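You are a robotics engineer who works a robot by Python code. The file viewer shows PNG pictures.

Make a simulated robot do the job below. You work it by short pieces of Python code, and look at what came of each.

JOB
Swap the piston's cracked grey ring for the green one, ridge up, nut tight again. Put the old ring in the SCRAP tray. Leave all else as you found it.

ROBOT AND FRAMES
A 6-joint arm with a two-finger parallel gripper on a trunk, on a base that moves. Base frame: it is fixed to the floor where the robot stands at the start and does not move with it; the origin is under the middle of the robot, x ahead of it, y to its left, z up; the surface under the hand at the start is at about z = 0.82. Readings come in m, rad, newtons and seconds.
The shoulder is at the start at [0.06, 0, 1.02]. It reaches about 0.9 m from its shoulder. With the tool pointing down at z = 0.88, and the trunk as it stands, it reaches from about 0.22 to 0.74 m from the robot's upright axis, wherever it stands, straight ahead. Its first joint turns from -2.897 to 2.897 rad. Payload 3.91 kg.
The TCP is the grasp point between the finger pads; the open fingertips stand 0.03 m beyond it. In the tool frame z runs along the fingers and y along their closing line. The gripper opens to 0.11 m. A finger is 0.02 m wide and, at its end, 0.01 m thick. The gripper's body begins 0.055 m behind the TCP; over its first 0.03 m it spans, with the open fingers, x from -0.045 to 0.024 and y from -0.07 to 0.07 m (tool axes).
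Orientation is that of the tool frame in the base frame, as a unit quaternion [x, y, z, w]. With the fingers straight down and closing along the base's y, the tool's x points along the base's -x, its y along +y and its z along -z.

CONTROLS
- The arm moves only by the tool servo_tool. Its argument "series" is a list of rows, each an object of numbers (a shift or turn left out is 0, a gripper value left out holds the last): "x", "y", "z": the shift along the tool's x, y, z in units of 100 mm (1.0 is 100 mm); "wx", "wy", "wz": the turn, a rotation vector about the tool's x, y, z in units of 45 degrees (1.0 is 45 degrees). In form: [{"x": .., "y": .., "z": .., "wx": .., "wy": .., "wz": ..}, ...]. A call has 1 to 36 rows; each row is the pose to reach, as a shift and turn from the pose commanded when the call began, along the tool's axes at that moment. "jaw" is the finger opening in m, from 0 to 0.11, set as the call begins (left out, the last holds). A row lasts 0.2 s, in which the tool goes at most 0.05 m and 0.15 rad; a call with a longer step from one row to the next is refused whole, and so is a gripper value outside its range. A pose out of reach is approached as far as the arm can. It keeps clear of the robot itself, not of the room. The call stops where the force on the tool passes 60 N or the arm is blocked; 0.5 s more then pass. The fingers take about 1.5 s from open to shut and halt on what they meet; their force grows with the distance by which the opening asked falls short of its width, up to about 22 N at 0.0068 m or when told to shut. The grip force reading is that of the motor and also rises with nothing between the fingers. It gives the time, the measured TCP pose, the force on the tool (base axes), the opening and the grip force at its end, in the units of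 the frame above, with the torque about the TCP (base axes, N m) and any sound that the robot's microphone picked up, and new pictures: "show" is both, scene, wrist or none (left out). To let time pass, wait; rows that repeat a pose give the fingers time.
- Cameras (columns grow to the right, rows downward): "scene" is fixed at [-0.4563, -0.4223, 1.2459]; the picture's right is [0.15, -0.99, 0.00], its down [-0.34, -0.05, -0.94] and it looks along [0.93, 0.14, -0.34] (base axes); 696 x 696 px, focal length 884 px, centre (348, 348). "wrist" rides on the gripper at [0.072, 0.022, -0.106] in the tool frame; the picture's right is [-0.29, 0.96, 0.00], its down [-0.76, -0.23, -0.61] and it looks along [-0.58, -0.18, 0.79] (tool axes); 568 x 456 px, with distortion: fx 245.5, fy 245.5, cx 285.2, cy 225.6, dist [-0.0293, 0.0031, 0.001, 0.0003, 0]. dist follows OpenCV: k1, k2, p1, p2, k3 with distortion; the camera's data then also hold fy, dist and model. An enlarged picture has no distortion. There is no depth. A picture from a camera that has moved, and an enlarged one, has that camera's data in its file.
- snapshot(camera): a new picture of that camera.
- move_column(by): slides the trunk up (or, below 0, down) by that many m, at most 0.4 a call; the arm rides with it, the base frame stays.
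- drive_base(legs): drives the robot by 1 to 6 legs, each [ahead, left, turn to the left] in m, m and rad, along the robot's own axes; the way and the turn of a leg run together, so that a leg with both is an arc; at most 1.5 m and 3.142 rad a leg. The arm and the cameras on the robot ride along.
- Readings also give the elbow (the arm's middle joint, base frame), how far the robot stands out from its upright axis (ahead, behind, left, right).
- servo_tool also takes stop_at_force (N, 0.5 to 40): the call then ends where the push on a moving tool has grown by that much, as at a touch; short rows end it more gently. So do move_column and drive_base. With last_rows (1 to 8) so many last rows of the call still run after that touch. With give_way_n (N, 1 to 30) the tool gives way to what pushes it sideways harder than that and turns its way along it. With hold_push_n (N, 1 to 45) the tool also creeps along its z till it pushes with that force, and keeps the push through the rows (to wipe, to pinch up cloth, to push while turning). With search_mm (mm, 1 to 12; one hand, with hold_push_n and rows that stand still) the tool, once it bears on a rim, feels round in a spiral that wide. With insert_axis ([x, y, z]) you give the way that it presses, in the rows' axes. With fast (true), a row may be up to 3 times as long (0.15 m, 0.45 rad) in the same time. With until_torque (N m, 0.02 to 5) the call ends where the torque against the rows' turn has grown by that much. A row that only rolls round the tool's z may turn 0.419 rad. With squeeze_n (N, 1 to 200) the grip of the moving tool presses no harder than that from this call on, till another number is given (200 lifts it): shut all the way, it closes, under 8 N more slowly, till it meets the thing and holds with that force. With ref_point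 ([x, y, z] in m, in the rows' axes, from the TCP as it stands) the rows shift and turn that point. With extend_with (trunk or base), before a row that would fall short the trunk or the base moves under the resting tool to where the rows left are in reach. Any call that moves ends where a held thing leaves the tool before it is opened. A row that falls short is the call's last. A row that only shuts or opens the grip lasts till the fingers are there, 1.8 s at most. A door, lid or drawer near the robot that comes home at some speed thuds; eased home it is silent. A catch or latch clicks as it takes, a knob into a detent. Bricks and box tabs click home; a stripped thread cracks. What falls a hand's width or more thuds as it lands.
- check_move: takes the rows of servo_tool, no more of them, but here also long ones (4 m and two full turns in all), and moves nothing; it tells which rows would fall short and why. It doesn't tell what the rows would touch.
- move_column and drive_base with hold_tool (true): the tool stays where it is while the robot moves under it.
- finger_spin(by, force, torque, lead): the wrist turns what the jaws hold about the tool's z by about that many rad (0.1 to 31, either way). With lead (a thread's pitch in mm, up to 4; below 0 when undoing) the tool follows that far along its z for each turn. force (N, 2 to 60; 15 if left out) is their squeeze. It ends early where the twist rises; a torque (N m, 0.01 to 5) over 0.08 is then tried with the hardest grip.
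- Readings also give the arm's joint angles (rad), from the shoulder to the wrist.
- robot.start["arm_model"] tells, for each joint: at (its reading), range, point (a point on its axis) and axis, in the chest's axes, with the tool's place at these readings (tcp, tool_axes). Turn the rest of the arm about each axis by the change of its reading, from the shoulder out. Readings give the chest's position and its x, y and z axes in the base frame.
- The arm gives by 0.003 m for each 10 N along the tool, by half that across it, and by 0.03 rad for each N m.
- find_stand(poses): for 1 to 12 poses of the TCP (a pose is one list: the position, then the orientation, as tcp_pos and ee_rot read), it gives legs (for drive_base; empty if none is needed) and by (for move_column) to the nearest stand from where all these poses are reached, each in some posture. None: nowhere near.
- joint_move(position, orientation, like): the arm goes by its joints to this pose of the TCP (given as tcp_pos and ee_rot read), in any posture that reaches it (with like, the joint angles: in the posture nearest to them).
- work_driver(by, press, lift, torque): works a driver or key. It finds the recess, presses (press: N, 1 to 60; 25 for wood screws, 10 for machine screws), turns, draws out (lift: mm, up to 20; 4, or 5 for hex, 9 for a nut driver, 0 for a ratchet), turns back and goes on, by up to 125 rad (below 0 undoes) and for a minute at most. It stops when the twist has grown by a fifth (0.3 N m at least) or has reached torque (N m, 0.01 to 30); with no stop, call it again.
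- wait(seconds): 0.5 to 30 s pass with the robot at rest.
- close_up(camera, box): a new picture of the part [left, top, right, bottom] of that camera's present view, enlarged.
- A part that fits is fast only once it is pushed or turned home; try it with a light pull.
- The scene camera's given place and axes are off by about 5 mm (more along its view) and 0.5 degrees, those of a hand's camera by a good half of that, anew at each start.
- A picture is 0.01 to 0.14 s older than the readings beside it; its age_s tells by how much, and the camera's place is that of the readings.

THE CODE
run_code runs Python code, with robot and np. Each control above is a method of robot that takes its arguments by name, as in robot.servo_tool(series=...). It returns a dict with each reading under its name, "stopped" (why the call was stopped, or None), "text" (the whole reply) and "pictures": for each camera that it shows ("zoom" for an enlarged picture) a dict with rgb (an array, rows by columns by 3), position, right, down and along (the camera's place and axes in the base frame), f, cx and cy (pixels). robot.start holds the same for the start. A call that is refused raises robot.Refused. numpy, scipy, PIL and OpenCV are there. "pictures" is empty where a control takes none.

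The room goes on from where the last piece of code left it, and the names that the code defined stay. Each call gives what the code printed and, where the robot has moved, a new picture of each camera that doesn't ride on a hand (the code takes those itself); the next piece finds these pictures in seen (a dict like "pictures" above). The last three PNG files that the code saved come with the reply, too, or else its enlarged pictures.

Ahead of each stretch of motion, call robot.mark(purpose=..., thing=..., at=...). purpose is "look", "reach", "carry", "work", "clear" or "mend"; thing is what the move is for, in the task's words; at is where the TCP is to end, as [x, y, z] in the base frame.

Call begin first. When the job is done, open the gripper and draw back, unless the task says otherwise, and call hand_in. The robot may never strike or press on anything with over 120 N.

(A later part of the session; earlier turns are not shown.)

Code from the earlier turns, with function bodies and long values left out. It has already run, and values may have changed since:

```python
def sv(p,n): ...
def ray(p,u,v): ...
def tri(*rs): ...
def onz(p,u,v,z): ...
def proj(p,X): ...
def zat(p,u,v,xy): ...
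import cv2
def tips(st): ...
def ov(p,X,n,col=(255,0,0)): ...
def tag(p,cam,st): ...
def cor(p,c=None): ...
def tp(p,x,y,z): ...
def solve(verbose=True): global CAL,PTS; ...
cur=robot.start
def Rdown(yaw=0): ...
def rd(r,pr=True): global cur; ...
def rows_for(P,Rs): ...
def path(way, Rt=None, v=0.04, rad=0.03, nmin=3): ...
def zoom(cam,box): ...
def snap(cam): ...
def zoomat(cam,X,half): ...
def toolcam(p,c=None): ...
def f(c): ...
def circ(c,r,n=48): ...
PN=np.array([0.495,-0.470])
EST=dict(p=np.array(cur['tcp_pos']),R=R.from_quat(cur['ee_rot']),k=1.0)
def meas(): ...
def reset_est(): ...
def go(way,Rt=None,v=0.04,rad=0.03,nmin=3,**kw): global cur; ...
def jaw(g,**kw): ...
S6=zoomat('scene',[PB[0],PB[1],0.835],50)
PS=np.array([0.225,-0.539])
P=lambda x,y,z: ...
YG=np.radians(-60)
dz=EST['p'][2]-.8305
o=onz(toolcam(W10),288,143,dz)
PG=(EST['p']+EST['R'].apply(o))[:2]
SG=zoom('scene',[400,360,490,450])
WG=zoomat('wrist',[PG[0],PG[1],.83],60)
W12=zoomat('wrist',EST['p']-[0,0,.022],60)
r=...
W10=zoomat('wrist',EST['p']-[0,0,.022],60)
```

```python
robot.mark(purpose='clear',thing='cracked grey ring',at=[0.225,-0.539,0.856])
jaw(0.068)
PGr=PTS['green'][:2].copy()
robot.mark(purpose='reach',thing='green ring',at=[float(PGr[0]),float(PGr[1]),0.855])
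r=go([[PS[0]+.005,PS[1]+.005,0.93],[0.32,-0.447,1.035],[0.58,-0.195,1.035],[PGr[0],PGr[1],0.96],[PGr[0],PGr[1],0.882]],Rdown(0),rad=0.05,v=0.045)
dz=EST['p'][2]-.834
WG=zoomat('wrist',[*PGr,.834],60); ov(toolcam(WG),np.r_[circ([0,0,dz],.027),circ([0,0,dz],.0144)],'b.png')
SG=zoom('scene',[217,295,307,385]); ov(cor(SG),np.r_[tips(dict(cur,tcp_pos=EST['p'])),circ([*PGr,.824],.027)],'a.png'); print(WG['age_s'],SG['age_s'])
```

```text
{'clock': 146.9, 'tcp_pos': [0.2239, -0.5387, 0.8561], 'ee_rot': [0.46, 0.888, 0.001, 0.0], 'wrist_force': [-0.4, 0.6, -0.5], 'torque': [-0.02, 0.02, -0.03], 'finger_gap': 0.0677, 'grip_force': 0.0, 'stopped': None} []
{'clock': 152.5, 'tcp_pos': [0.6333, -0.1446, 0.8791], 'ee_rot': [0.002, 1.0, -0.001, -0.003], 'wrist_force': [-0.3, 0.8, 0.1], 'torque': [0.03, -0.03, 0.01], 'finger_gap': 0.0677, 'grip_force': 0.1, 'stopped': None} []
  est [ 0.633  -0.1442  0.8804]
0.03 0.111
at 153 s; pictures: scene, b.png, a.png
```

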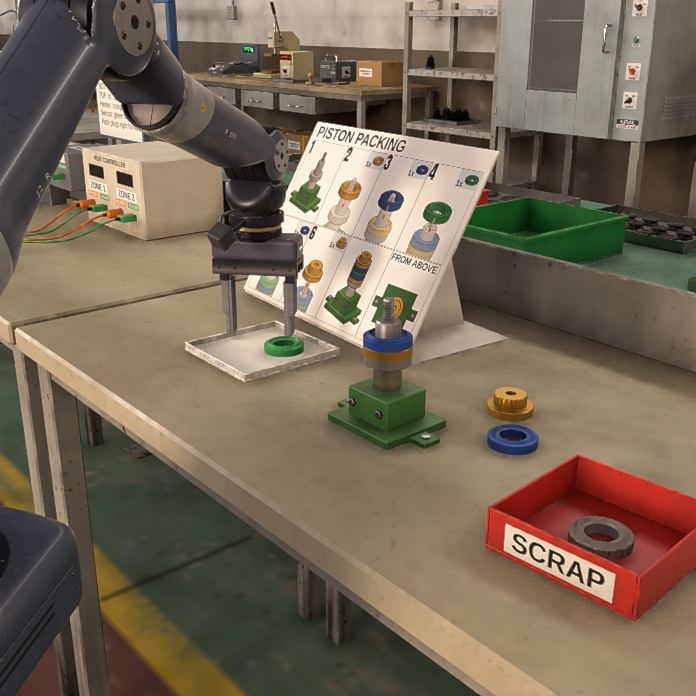

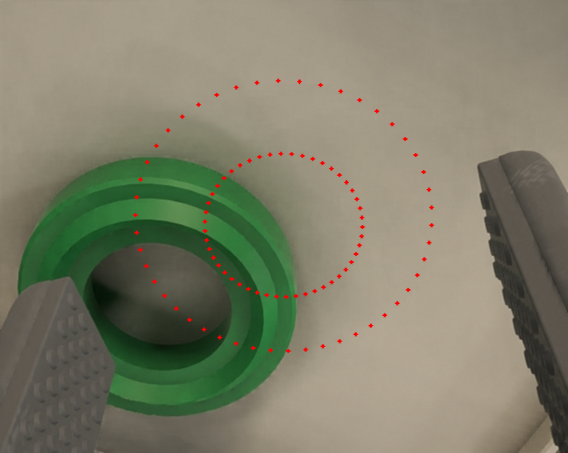

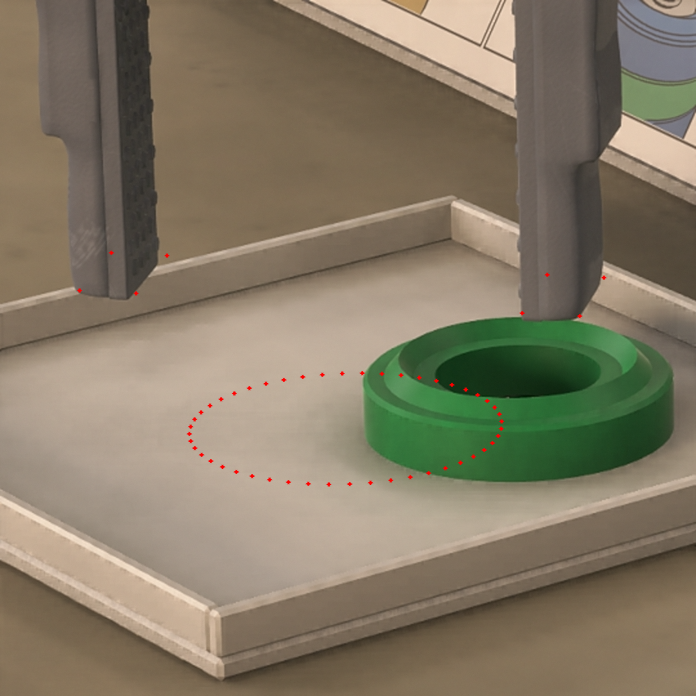

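```python
print(cur['text'])
WG=zoomat('wrist',[0.64,-0.174,.834],60); SG=zoom('scene',[240,295,330,385])
def greenmask(p):
    im=p['rgb'].astype(int); return (im[...,1]>im[...,0]*1.35+3)&(im[...,1]>im[...,2]*1.25)
m=greenmask(SG); m[:200]=0; ys,xs=np.nonzero(m); print(xs.min(),xs.max(),ys.min(),ys.max())
sv(WG,'b.png'); sv(SG,'a.png')
print(onz(cor(SG),(xs.min()+xs.max()+1)/2,372,.834))
```

```text
clock: 152.5
tcp_pos: [0.6333, -0.1446, 0.8791]
ee_rot: [0.002, 1.0, -0.001, -0.003]
wrist_force: [-0.3, 0.8, 0.1]
torque: [0.03, -0.03, 0.01]
finger_gap: 0.0677
grip_force: 0.1
joint angles: [0.246, 1.005, 0.0, 0.951, -0.003, 1.19, -0.243]
elbow: [0.3412, -0.07, 1.2386]
joints allow a turn about the tool's z of: [3.142, -2.618]
trunk travel left (down, up): [-0.46, 0.13]
robot x, y, heading: [0.0004, 0.0014, 0.002]
stands out: [0.682, 0.296, 0.296, 0.296]
chest position: [0.0018, -0.0004, 1.0205]
chest axes: [[1.0, 0.0, -0.0011], [0.0, 1.0, 0.0], [0.0011, 0.0, 1.0]]
186 493 318 481
[ 0.6378125  -0.17355094  0.834     ]
at 153 s; pictures: b.png, a.png
```

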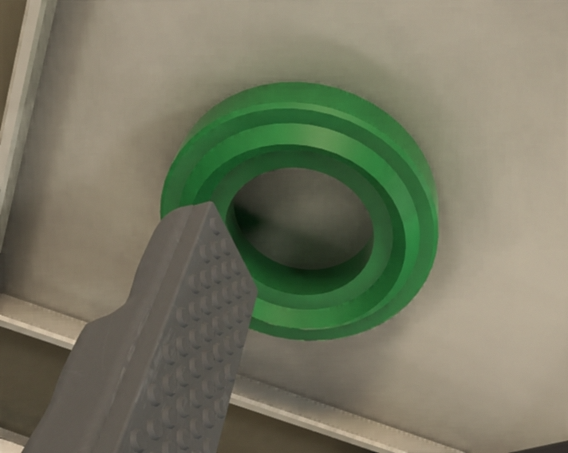

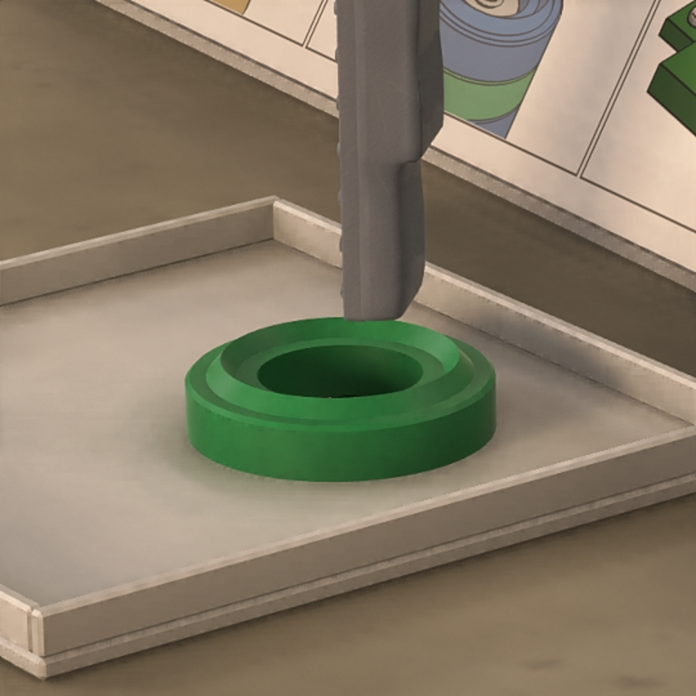

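```python
dz=0.8795-.834
o=onz(toolcam(WG),302,231,dz); PGr=(EST['p']+EST['R'].apply(o))[:2]; print(o,PGr)
ov(toolcam(WG),np.r_[circ(o,.027),circ(o,.0144)],'c.png')
assert np.linalg.norm(PGr-[0.638,-0.1736])<0.004
robot.mark(purpose='reach',thing='green ring',at=[float(PGr[0]),float(PGr[1]),0.856])
r=go([[PGr[0],PGr[1],0.879],[PGr[0],PGr[1],0.856]],Rdown(0),rad=0.009,v=0.012)
dz=EST['p'][2]-.834
WG=zoomat('wrist',[*PGr,.834],60); ov(toolcam(WG),np.r_[circ([0,0,dz],.027),circ([0,0,dz],.0144)],'b.png')
SG=zoom('scene',[240,295,330,385]); ov(cor(SG),np.r_[tips(dict(cur,tcp_pos=EST['p'])),circ([*PGr,.824],.027)],'a.png'); print(WG['age_s'],SG['age_s'])
```

```text
[-0.00848668 -0.0275496   0.0455    ] [ 0.64132605 -0.17174518]
{'clock': 154.1, 'tcp_pos': [0.6412, -0.1721, 0.8559], 'ee_rot': [0.002, 1.0, 0.0, 0.0], 'wrist_force': [-0.1, 0.7, -0.5], 'torque': [0.0, -0.01, -0.03], 'finger_gap': 0.0677, 'grip_force': 0.1, 'stopped': None} []
  est [ 0.6416 -0.172   0.856 ]
0.057 0.104
at 154 s; pictures: scene, c.png, b.png, a.png
```

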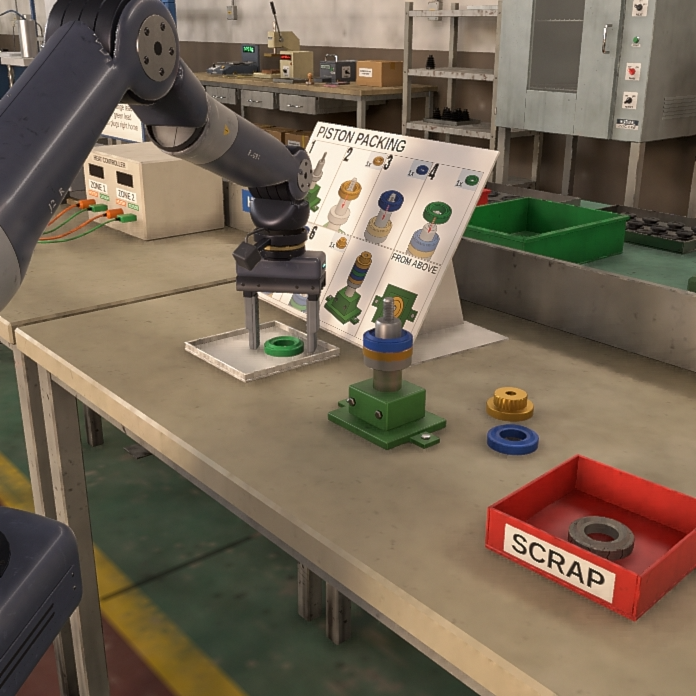

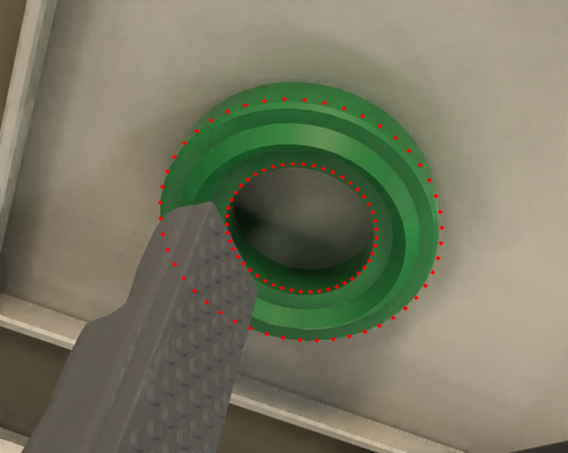

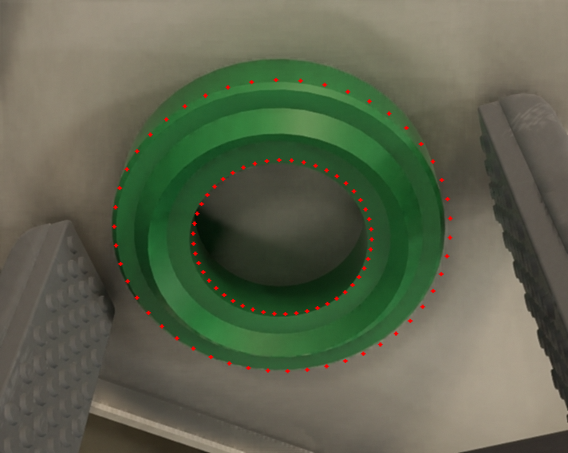

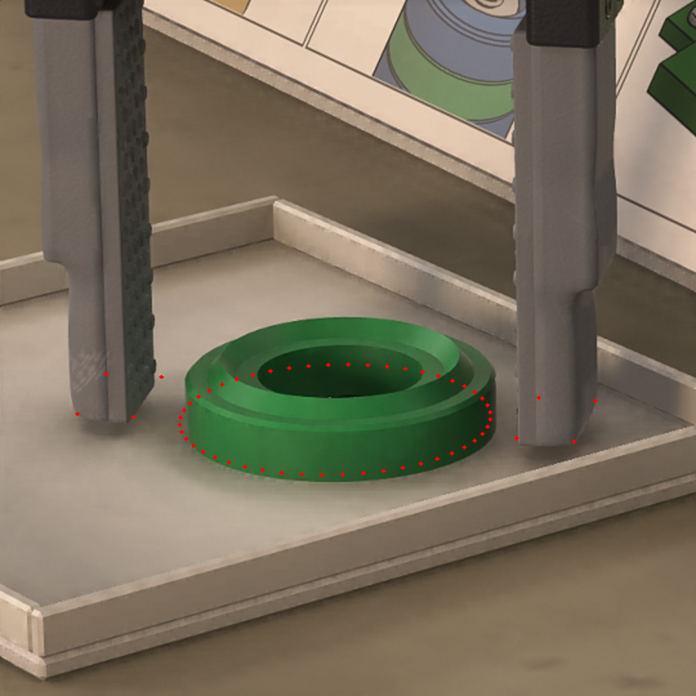

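```python
r=rd(robot.servo_tool(series=[{}],jaw=0.0,squeeze_n=15))
if r['finger_gap']>0.0335 or r['grip_force']<10: rd(robot.wait(seconds=0.6))
AX=np.array([0.4410,-0.3333])
robot.mark(purpose='carry',thing='green ring (onto the piston rod)',at=[0.441,-0.3333,0.975])
r=go([[PGr[0],PGr[1],0.93],[0.55,-0.245,1.035],[AX[0],AX[1],1.035],[AX[0],AX[1],1.003]],Rdown(0),rad=0.04,v=0.032)
WH=zoomat('wrist',EST['p']-[0,0,.035],60); dz=EST['p'][2]
ov(toolcam(WH),np.r_[circ([0,0,dz-.9665],.005,16),circ([0,0,dz-.925],.027),circ([0,0,.0222],.0144)*[1,.62,1]],'b.png')
S8=zoom('scene',[338,262,438,362]); ov(cor(S8),tips(dict(cur,tcp_pos=EST['p'])),'a.png'); print(WH['age_s'],S8['age_s'])
```

```text
{'clock': 156.5, 'tcp_pos': [0.6408, -0.1717, 0.8561], 'ee_rot': [0.002, 1.0, 0.0, -0.001], 'wrist_force': [-0.9, 0.2, 2.2], 'torque': [0.0, -0.01, -0.02], 'finger_gap': 0.0324, 'grip_force': 12.6, 'stopped': None} []
{'clock': 160.9, 'tcp_pos': [0.4433, -0.3329, 1.0032], 'ee_rot': [0.002, 1.0, 0.0, -0.001], 'wrist_force': [-0.6, -0.7, 0.2], 'torque': [0.02, 0.04, -0.02], 'finger_gap': 0.0325, 'grip_force': 12.0, 'stopped': None} []
  est [ 0.442  -0.3332  1.003 ]
0.029 0.077
at 161 s; pictures: scene, b.png, a.png
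```

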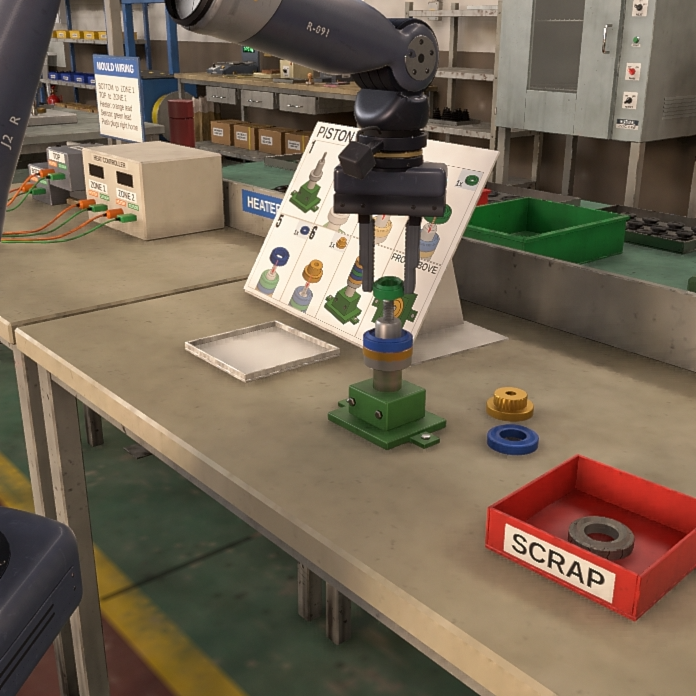

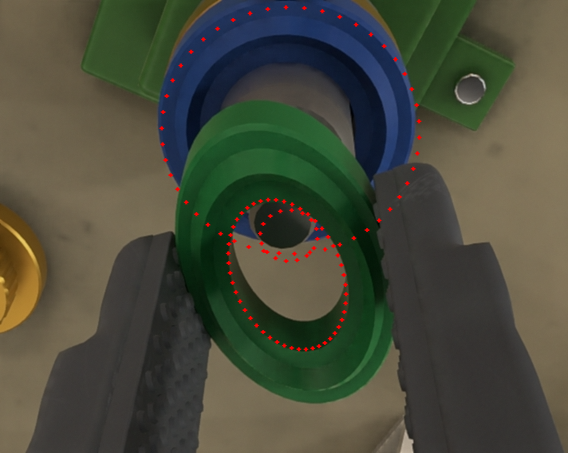

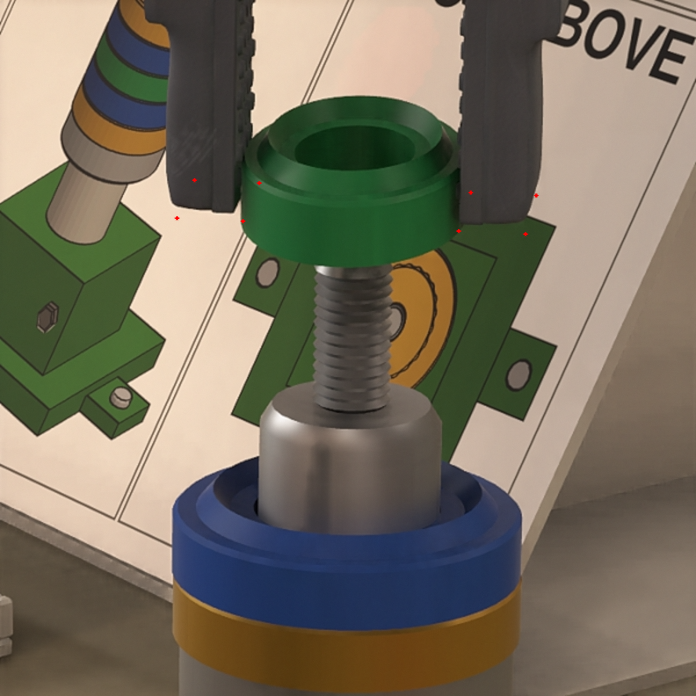

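```python
AX=np.array([0.4407,-0.3335])
r=go([[AX[0],AX[1],0.998],[AX[0],AX[1],0.977]],Rdown(0),v=0.005,rad=.002,stop_at_force=4)
WH=zoomat('wrist',EST['p']-[0,0,.025],60); dz=EST['p'][2]
ov(toolcam(WH),np.r_[circ([0,0,dz-.9665],.005,16),circ([0,0,dz-.925],.027),circ([0,0,.0222],.0144)*[1,.62,1],circ([0,0,.0222],.027)*[1,.62,1]],'b.png')
S8=zoom('scene',[338,262,438,362]); ov(cor(S8),tips(dict(cur,tcp_pos=EST['p'])),'a.png'); print(WH['age_s'],S8['age_s'])
```

```text
{'clock': 163.1, 'tcp_pos': [0.44, -0.3326, 0.9772], 'ee_rot': [-0.003, 1.0, 0.002, 0.001], 'wrist_force': [0.3, -0.4, 0.1], 'torque': [0.02, 0.0, 0.02], 'finger_gap': 0.0509, 'grip_force': 14.7, 'stopped': None} []
  est [ 0.4405 -0.3332  0.9772]
0.053 0.067
at 163 s; pictures: scene, b.png, a.png
```

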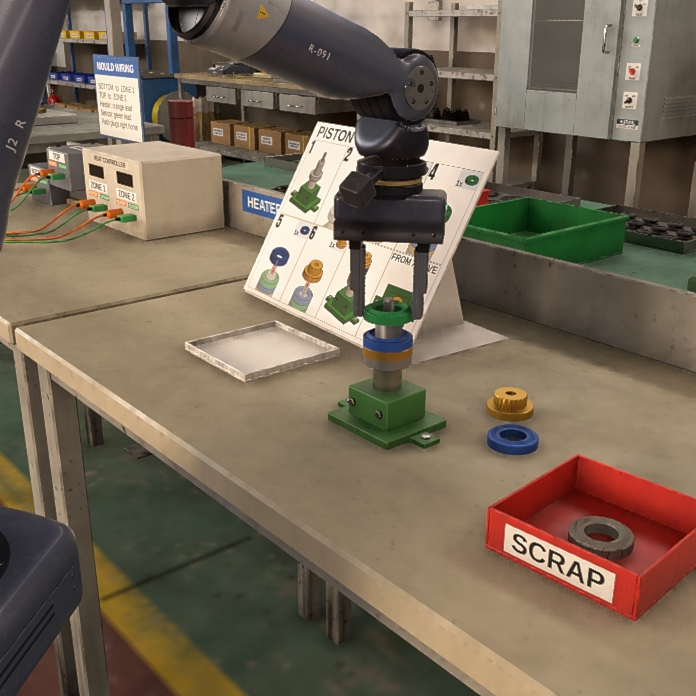

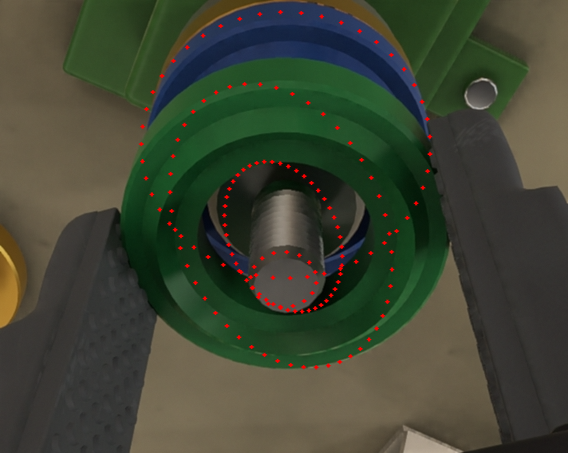

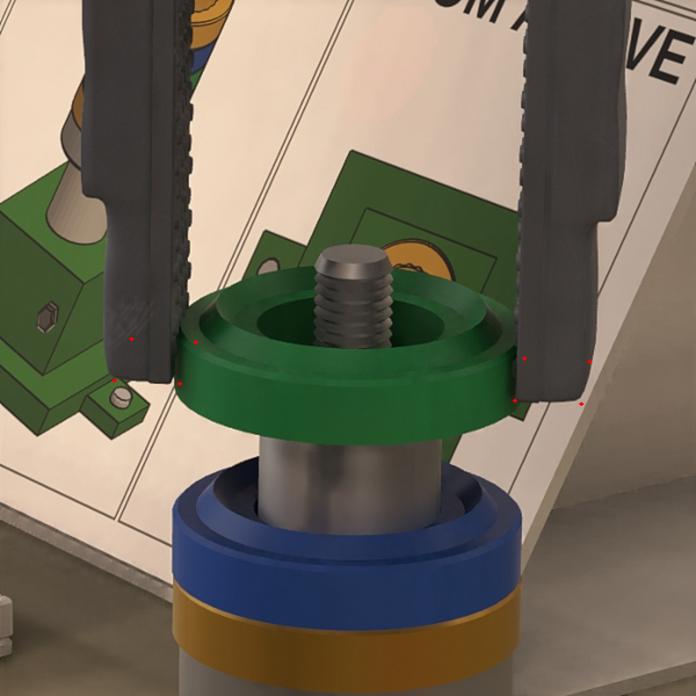

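```python
robot.mark(purpose='work',thing='green ring (press home on the rod)',at=[0.4407,-0.3335,0.957])
r=go([[AX[0],AX[1],0.952]],Rdown(0),v=0.004,stop_at_force=9)
WH=zoomat('wrist',EST['p']-[0,0,.025],60); sv(WH,'b.png')
S8=zoom('scene',[338,262,438,362]); sv(S8,'a.png'); print(r['text'][-300:])
```

```text
{'clock': 165.5, 'tcp_pos': [0.4409, -0.3343, 0.9571], 'ee_rot': [0.0, 1.0, 0.0, -0.001], 'wrist_force': [-1.6, 0.8, 2.5], 'torque': [0.01, -0.02, -0.03], 'finger_gap': 0.0514, 'grip_force': 14.2, 'stopped': "stopped in row 9: the force on the tool changed by as much as was asked; the commanded pose now lies on the row's line, as far along as the tool got"} []
  est [ 0.4411 -0.3336  0.9574]
out: [0.496, 0.296, 0.296, 0.39]
chest position: [0.0007, 0.0004, 1.0193]
chest axes: [[1.0, 0.0, -0.0004], [0.0, 1.0, 0.0002], [0.0004, -0.0002, 1.0]]
stopped in row 9: the force on the tool changed by as much as was asked; the commanded pose now lies on the row's line, as far along as the tool got
at 166 s; pictures: scene, b.png, a.png
```

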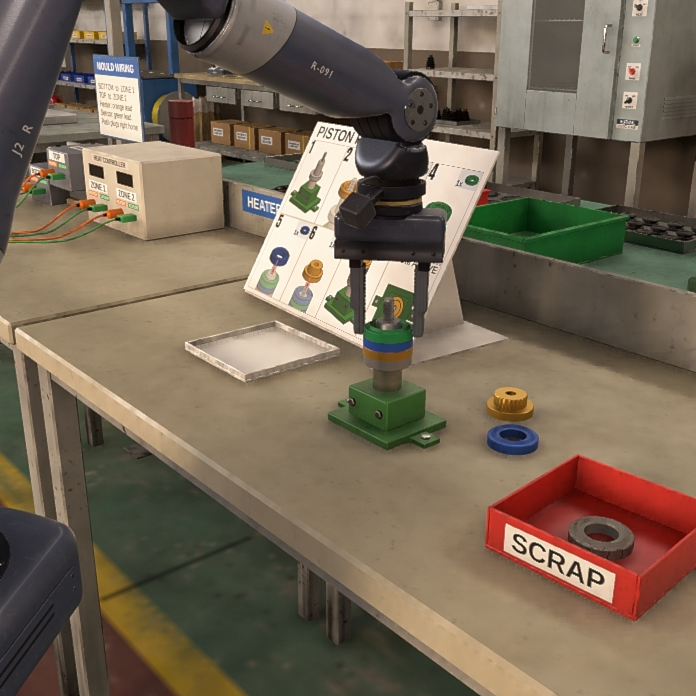

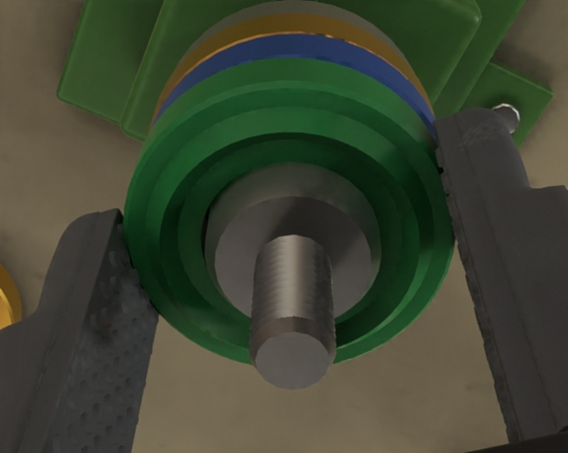

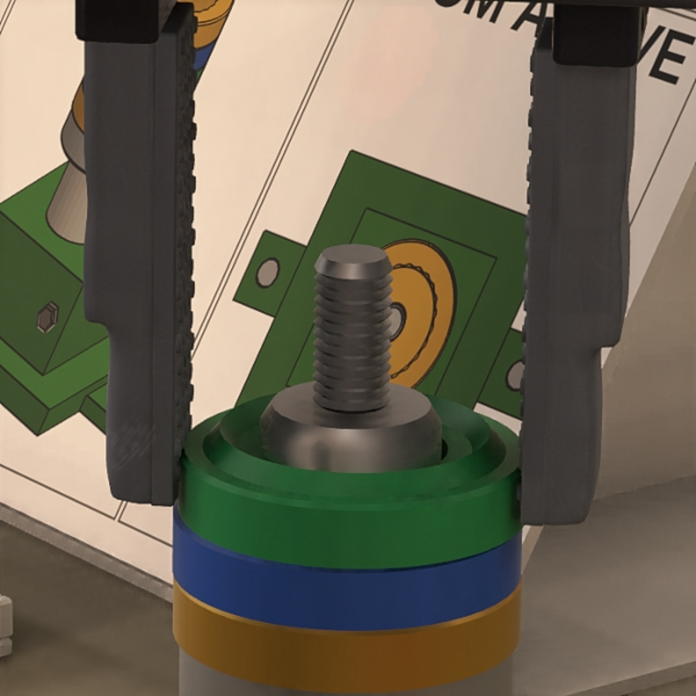

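```python
SB=zoomat('scene',[0.412,-0.470,0.835],50)
def bluebox(p):
    im=p['rgb'].astype(int); m=(im[...,2]>im[...,0]*1.3+5); m=cv2.morphologyEx(m.astype(np.uint8),cv2.MORPH_OPEN,np.ones((5,5))); m[:280]=0
    ys,xs=np.nonzero(m); return np.array([xs.min(),xs.max(),ys.min(),ys.max()])
b_=bluebox(SB); print(bluebox(S6),b_)
PB2=np.array([0.4128,-0.4698])+np.array([0,-(b_[:2]-bluebox(S6)[:2]).mean()/6650]); print(PB2)
robot.mark(purpose='clear',thing='green ring',at=[0.441,-0.3335,0.957])
jaw(0.068)
robot.mark(purpose='reach',thing='top blue ring',at=[float(PB2[0]),float(PB2[1]),0.8525])
go([[AX[0],AX[1],1.025],[PB2[0],PB2[1],1.025],[PB2[0],PB2[1],0.873]],Rdown(0),rad=0.04)
dz=EST['p'][2]-.8303
WG=zoomat('wrist',[*PB2,.83],60); ov(toolcam(WG),np.r_[circ([0,0,dz],.027),circ([0,0,dz],.0144)],'b.png')
SB=zoomat('scene',[0.412,-0.470,0.835],50); print(bluebox(SB)); ov(cor(SB),tips(dict(cur,tcp_pos=EST['p'])),'a.png')
sv(zoom('scene',[338,262,438,362]),'c.png')
```

```text
[162 520 307 522] [169 527 308 523]
[ 0.4128     -0.47085263]
{'clock': 166.2, 'tcp_pos': [0.4409, -0.3341, 0.9569], 'ee_rot': [0.0, 1.0, 0.0, -0.001], 'wrist_force': [-0.2, -0.5, -0.2], 'torque': [0.01, -0.02, 0.0], 'finger_gap': 0.0676, 'grip_force': 0.1, 'stopped': None} []
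{'clock': 168.9, 'tcp_pos': [0.4112, -0.4718, 0.8727], 'ee_rot': [0.0, 1.0, 0.0, -0.001], 'wrist_force': [-0.5, 0.2, -0.3], 'torque': [-0.05, 0.01, 0.02], 'finger_gap': 0.0676, 'grip_force': 0.1, 'stopped': None} []
  est [ 0.4124 -0.4714  0.8727]
[169 526 308 523]
at 169 s; pictures: scene, b.png, a.png, c.png
```

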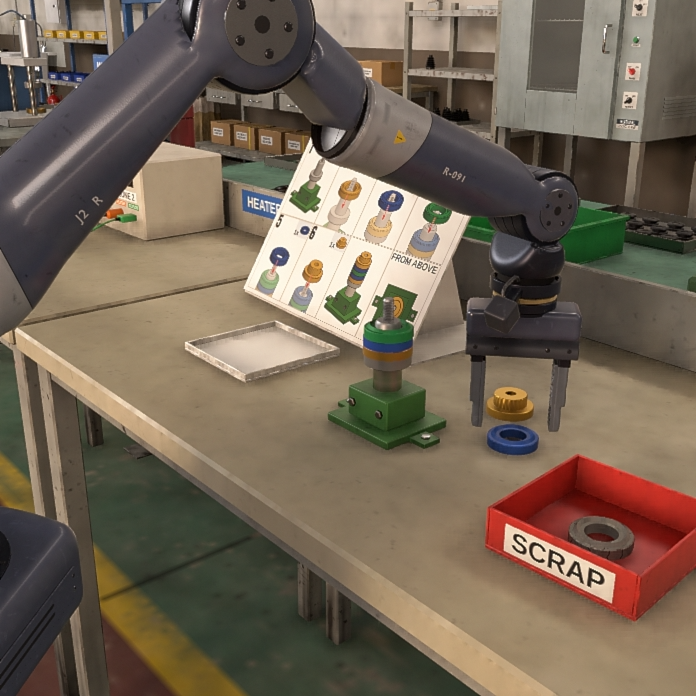

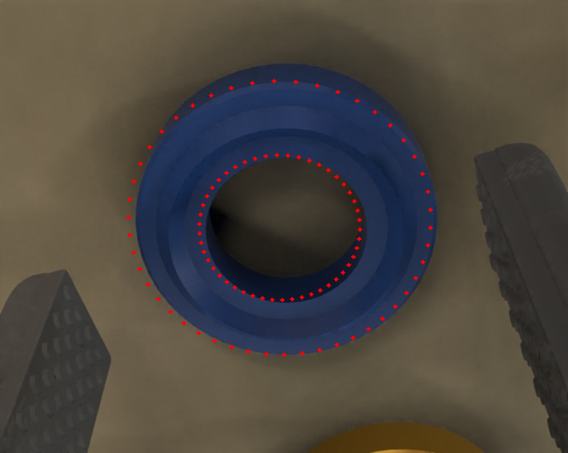

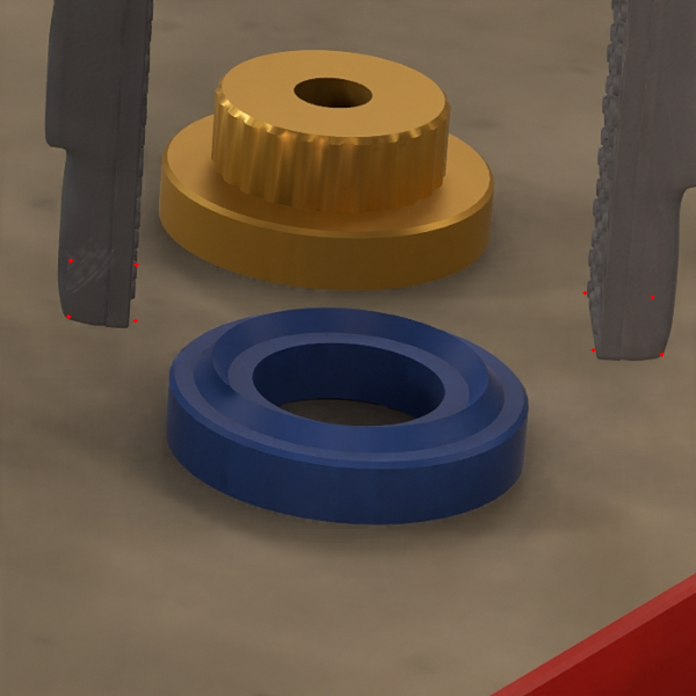

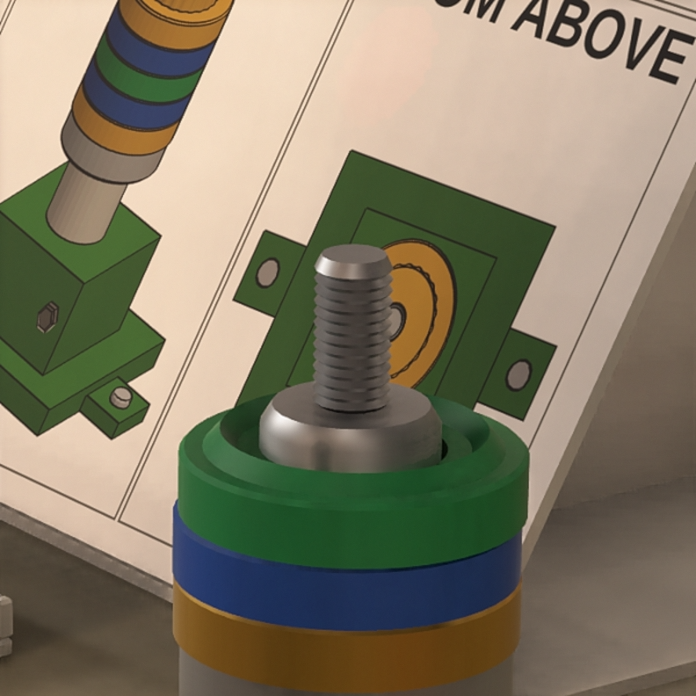

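```python
o=onz(toolcam(WG),286,229.5,dz); PB2=(EST['p']+EST['R'].apply(o))[:2]; print(o,PB2)
r=go([[PB2[0],PB2[1],0.8527]],Rdown(0),v=0.009)
r=rd(robot.servo_tool(series=[{}],jaw=0.0,squeeze_n=15))
if r['finger_gap']>0.0335 or r['grip_force']<10: rd(robot.wait(seconds=0.6))
AX=np.array([0.4408,-0.3332])
robot.mark(purpose='carry',thing='top blue ring (back onto the piston rod)',at=[0.4408,-0.3332,0.977])
r=go([[PB2[0],PB2[1],1.035],[AX[0],AX[1],1.035],[AX[0],AX[1],1.003]],Rdown(0),rad=0.04,v=0.032)
WH=zoomat('wrist',EST['p']-[0,0,.035],60); dz=EST['p'][2]
ov(toolcam(WH),np.r_[circ([0,0,dz-.9665],.005,16),circ([0,0,dz-.935],.027),circ([0,0,.0222],.0144)*[1,.62,1]],'b.png')
S8=zoom('scene',[338,262,438,362]); ov(cor(S8),tips(dict(cur,tcp_pos=EST['p'])),'a.png'); print(WH['age_s'],S8['age_s'])
```

```text
[5.34518734e-05 1.20330910e-03 4.23993144e-02] [ 0.41234113 -0.47018876]
{'clock': 170.1, 'tcp_pos': [0.4131, -0.4702, 0.8516], 'ee_rot': [0.0, 1.0, 0.001, -0.001], 'wrist_force': [0.3, 0.1, -0.2], 'torque': [0.0, -0.02, 0.01], 'finger_gap': 0.0676, 'grip_force': 0.0, 'stopped': None} []
  est [ 0.4124 -0.4703  0.8522]
{'clock': 171.7, 'tcp_pos': [0.4128, -0.47, 0.8531], 'ee_rot': [0.0, 1.0, 0.0, -0.002], 'wrist_force': [-0.7, 0.6, 1.8], 'torque': [-0.02, 0.05, -0.01], 'finger_gap': 0.0345, 'grip_force': 8.4, 'stopped': None} []
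{'clock': 172.3, 'tcp_pos': [0.4126, -0.4699, 0.8526], 'ee_rot': [0.0, 1.0, 0.001, 0.0], 'wrist_force': [1.3, 1.1, 1.6], 'torque': [0.04, 0.02, 0.01], 'finger_gap': 0.0328, 'grip_force': 12.5, 'stopped': None} []
{'clock': 175.4, 'tcp_pos': [0.441, -0.3324, 1.0025], 'ee_rot': [0.0, 1.0, 0.001, -0.001], 'wrist_force': [-0.4, -0.5, -0.5], 'torque': [0.03, 0.0, -0.03], 'finger_gap': 0.0327, 'grip_force': 12.0, 'stopped': None} []
  est [ 0.4409 -0.3329  1.0029]
0.036 0.117
at 175 s; pictures: scene, b.png, a.png
```

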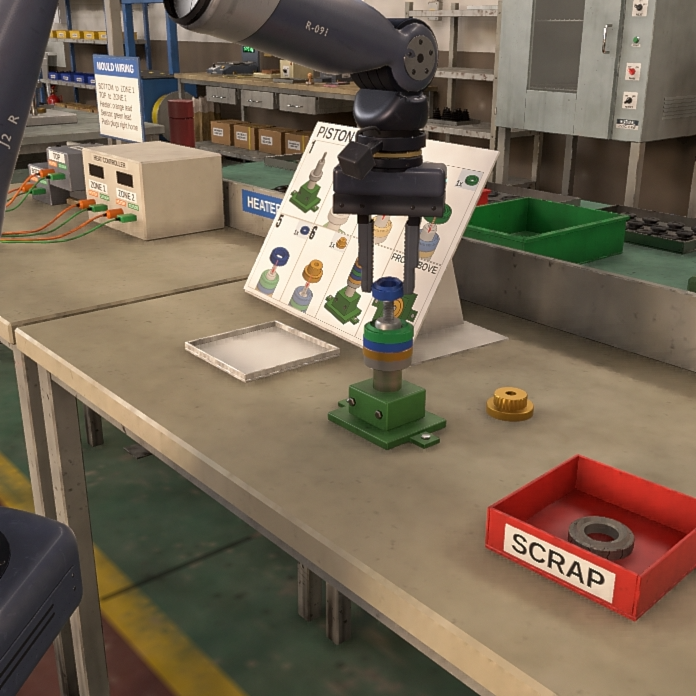

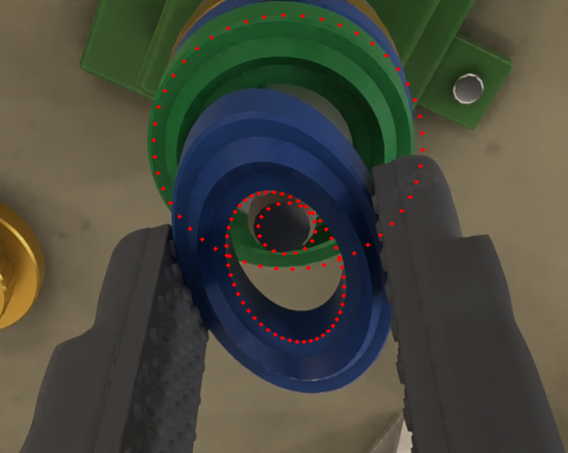

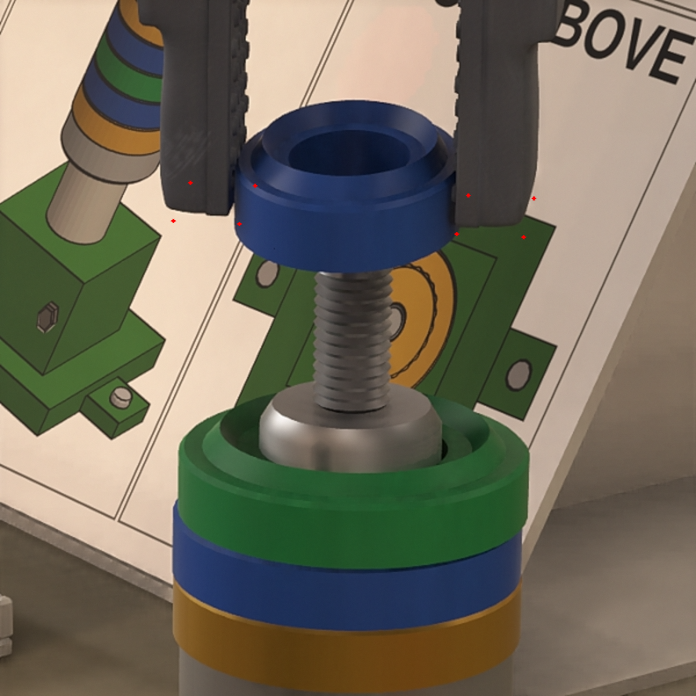

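```python
AX=np.array([0.4407,-0.3338])
r=go([[AX[0],AX[1],0.998],[AX[0],AX[1],0.977]],Rdown(0),v=0.005,rad=.002,stop_at_force=4)
if r['stopped'] is None and r['finger_gap']>0.049:
    robot.mark(purpose='work',thing='top blue ring (press home on the rod)',at=[0.4407,-0.3338,0.967])
    r=go([[AX[0],AX[1],0.962]],Rdown(0),v=0.004,stop_at_force=9)
WH=zoomat('wrist',EST['p']-[0,0,.025],60); dz=EST['p'][2]
ov(toolcam(WH),np.r_[circ([0,0,dz-.9665],.005,16),circ([0,0,dz-.9425],.0122)],'b.png')
S8=zoom('scene',[338,262,438,362]); sv(S8,'a.png')
```

```text
{'clock': 177.5, 'tcp_pos': [0.4397, -0.3342, 0.9775], 'ee_rot': [0.0, 1.0, -0.003, 0.0], 'wrist_force': [0.5, -0.9, -1.1], 'torque': [0.0, -0.02, 0.03], 'finger_gap': 0.0509, 'grip_force': 15.0, 'stopped': None} []
  est [ 0.4404 -0.334   0.9771]
{'clock': 179.3, 'tcp_pos': [0.4419, -0.3331, 0.9672], 'ee_rot': [0.0, 1.0, -0.002, 0.0], 'wrist_force': [0.0, -0.5, 1.4], 'torque': [0.03, 0.02, 0.0], 'finger_gap': 0.0516, 'grip_force': 13.3, 'stopped': "stopped in row 6: the force on the tool changed by as much as was asked; the commanded pose now lies on the row's line, as far along as the tool got"} []
  est [ 0.4423 -0.333   0.9674]
at 179 s; pictures: scene, b.png, a.png
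```

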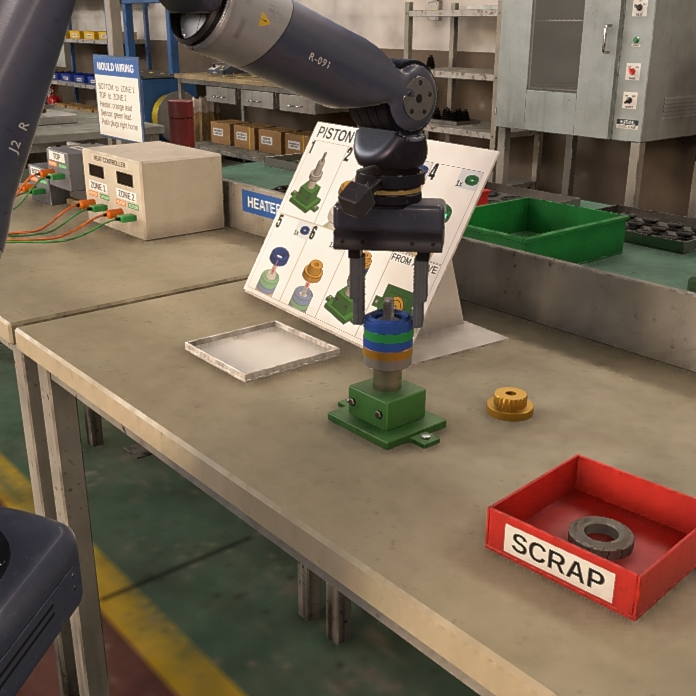

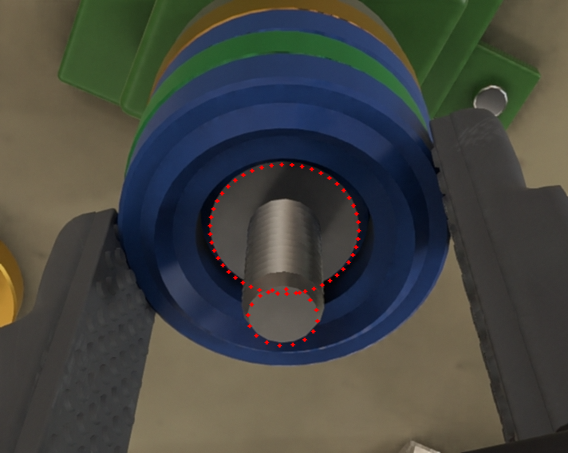

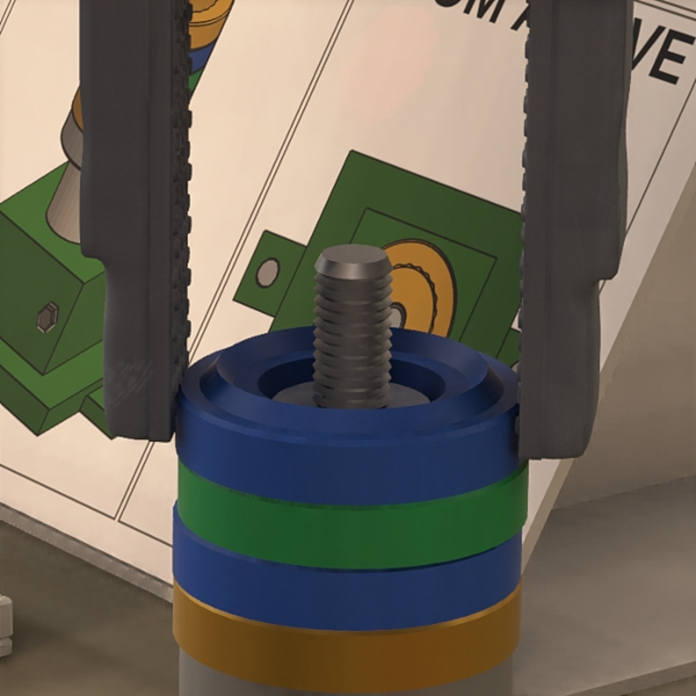

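```python
EST['p'][:2]=[0.4412,-0.3335]; EST['k']=0.4
robot.mark(purpose='clear',thing='top blue ring',at=[0.441,-0.3335,0.967])
jaw(0.066)
PN2=np.array([0.4945,-0.4694])
robot.mark(purpose='reach',thing='piston nut',at=[0.4945,-0.4694,0.8627])
go([[0.4412,-0.3335,1.025],[PN2[0],PN2[1],1.025],[PN2[0],PN2[1],0.884]],Rdown(0),rad=0.04)
dz=EST['p'][2]-.8435
WG=zoomat('wrist',[*PN2,.84],60); ov(toolcam(WG),np.r_[circ([0,0,dz],.0185),circ([0,0,dz],.0064,20),circ([0,0,dz+.013],.027)],'b.png')
SB=zoomat('scene',[PN[0],PN[1],0.845],50); ov(cor(SB),tips(dict(cur,tcp_pos=EST['p'])),'a.png')
sv(zoom('scene',[338,262,438,362]),'c.png')
```

```text
{'clock': 179.9, 'tcp_pos': [0.4403, -0.3327, 0.9674], 'ee_rot': [0.0, 1.0, -0.002, 0.0], 'wrist_force': [-0.5, 0.6, 0.3], 'torque': [-0.01, 0.04, -0.02], 'finger_gap': 0.0665, 'grip_force': 0.2, 'stopped': None} []
{'clock': 182.5, 'tcp_pos': [0.4941, -0.47, 0.885], 'ee_rot': [0.0, 1.0, 0.001, 0.0], 'wrist_force': [0.1, 0.3, -0.8], 'torque': [0.0, 0.0, 0.01], 'finger_gap': 0.0665, 'grip_force': 0.0, 'stopped': None} []
  est [ 0.4944 -0.4697  0.8842]
at 182 s; pictures: scene, b.png, a.png, c.png
```

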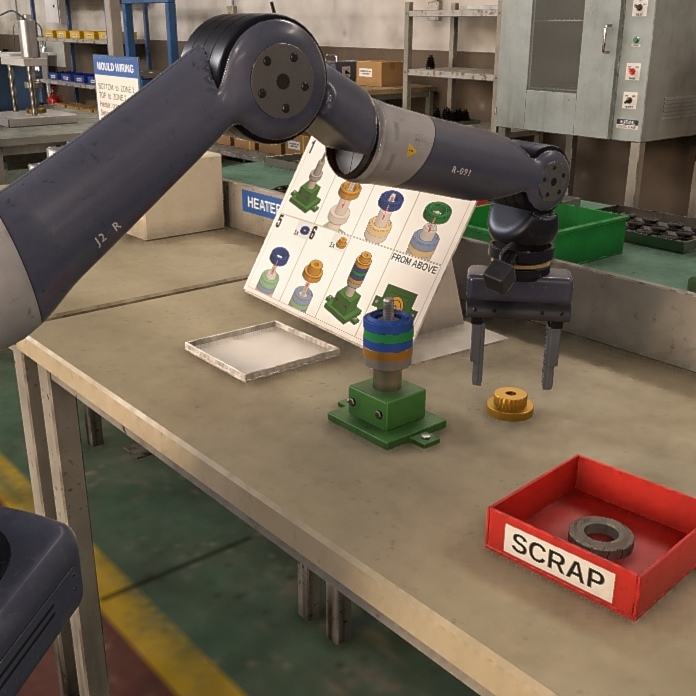

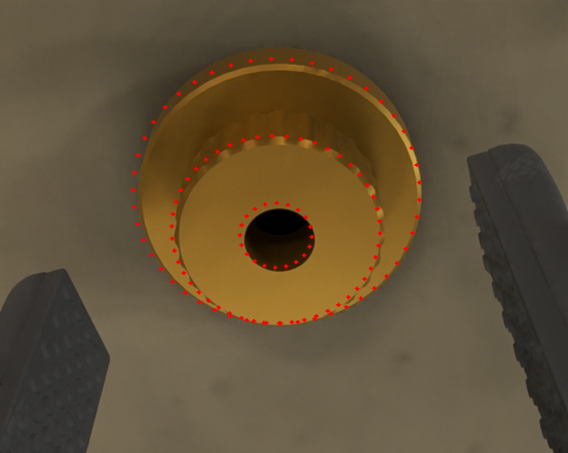

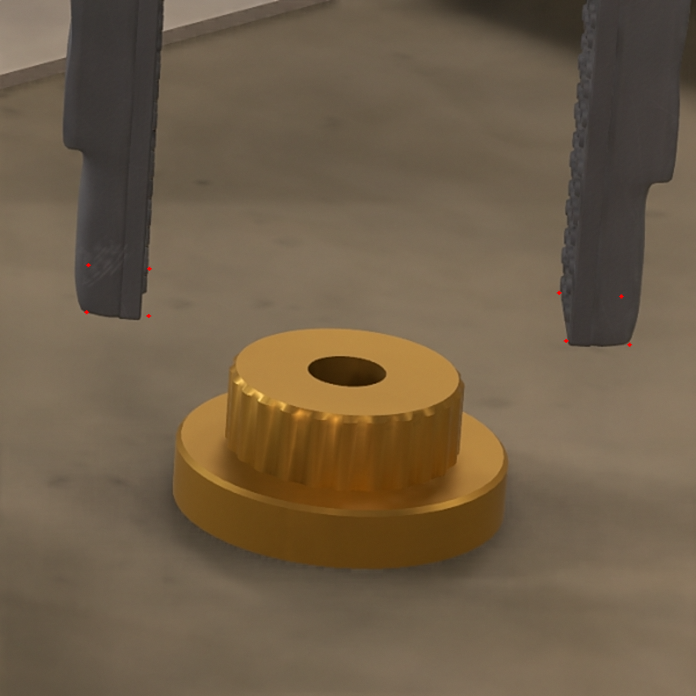

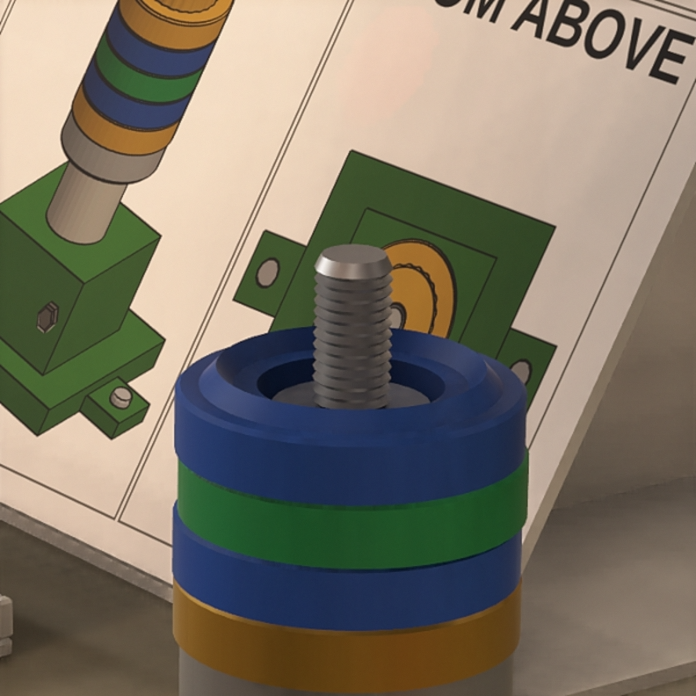

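```python
o=onz(toolcam(WG),279.5,240,dz); PN2=(EST['p']+EST['R'].apply(o))[:2]; print(o,PN2)
r=go([[PN2[0],PN2[1],0.8630]],Rdown(0),v=0.009,jaw=0.047,squeeze_n=200)
r=jaw(0.0)
AX=np.array([0.4408,-0.3335])
robot.mark(purpose='carry',thing='piston nut (back onto the stud)',at=[0.4408,-0.3335,0.997])
r=go([[PN2[0],PN2[1],1.045],[AX[0],AX[1],1.045],[AX[0],AX[1],1.0135]],Rdown(0),rad=0.04,v=0.035)
WH=zoomat('wrist',EST['p']-[0,0,.04],60); dz=EST['p'][2]
ov(toolcam(WH),np.r_[circ([0,0,.0195],.0064,20),circ([0,0,.0325],.027),circ([0,0,dz-.945],.027),circ([0,0,dz-.915],.027)],'b.png')
S8=zoom('scene',[338,262,438,362]); sv(S8,'a.png'); print(WH['age_s'],S8['age_s'])
```

```text
[-0.00094678  0.00038715  0.04068639] [ 0.49531952 -0.46932039]
{'clock': 183.7, 'tcp_pos': [0.4949, -0.4697, 0.8623], 'ee_rot': [-0.001, 1.0, 0.001, 0.0], 'wrist_force': [0.1, 0.0, -0.2], 'torque': [0.0, -0.01, 0.01], 'finger_gap': 0.0469, 'grip_force': 0.0, 'stopped': None} []
  est [ 0.4953 -0.4696  0.8628]
{'clock': 184.2, 'tcp_pos': [0.4951, -0.4695, 0.8625], 'ee_rot': [-0.001, 1.0, 0.001, -0.001], 'wrist_force': [-0.1, -0.5, 0.6], 'torque': [0.0, -0.01, 0.02], 'finger_gap': 0.0378, 'grip_force': 21.6, 'stopped': None} []
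{'clock': 187.3, 'tcp_pos': [0.4405, -0.3341, 1.0127], 'ee_rot': [0.0, 1.0, 0.001, -0.001], 'wrist_force': [-0.5, -1.0, -1.4], 'torque': [0.02, 0.01, 0.03], 'finger_gap': 0.0378, 'grip_force': 22.4, 'stopped': None} []
  est [ 0.4408 -0.3336  1.0134]
0.037 0.119
at 187 s; pictures: scene, b.png, a.png
```

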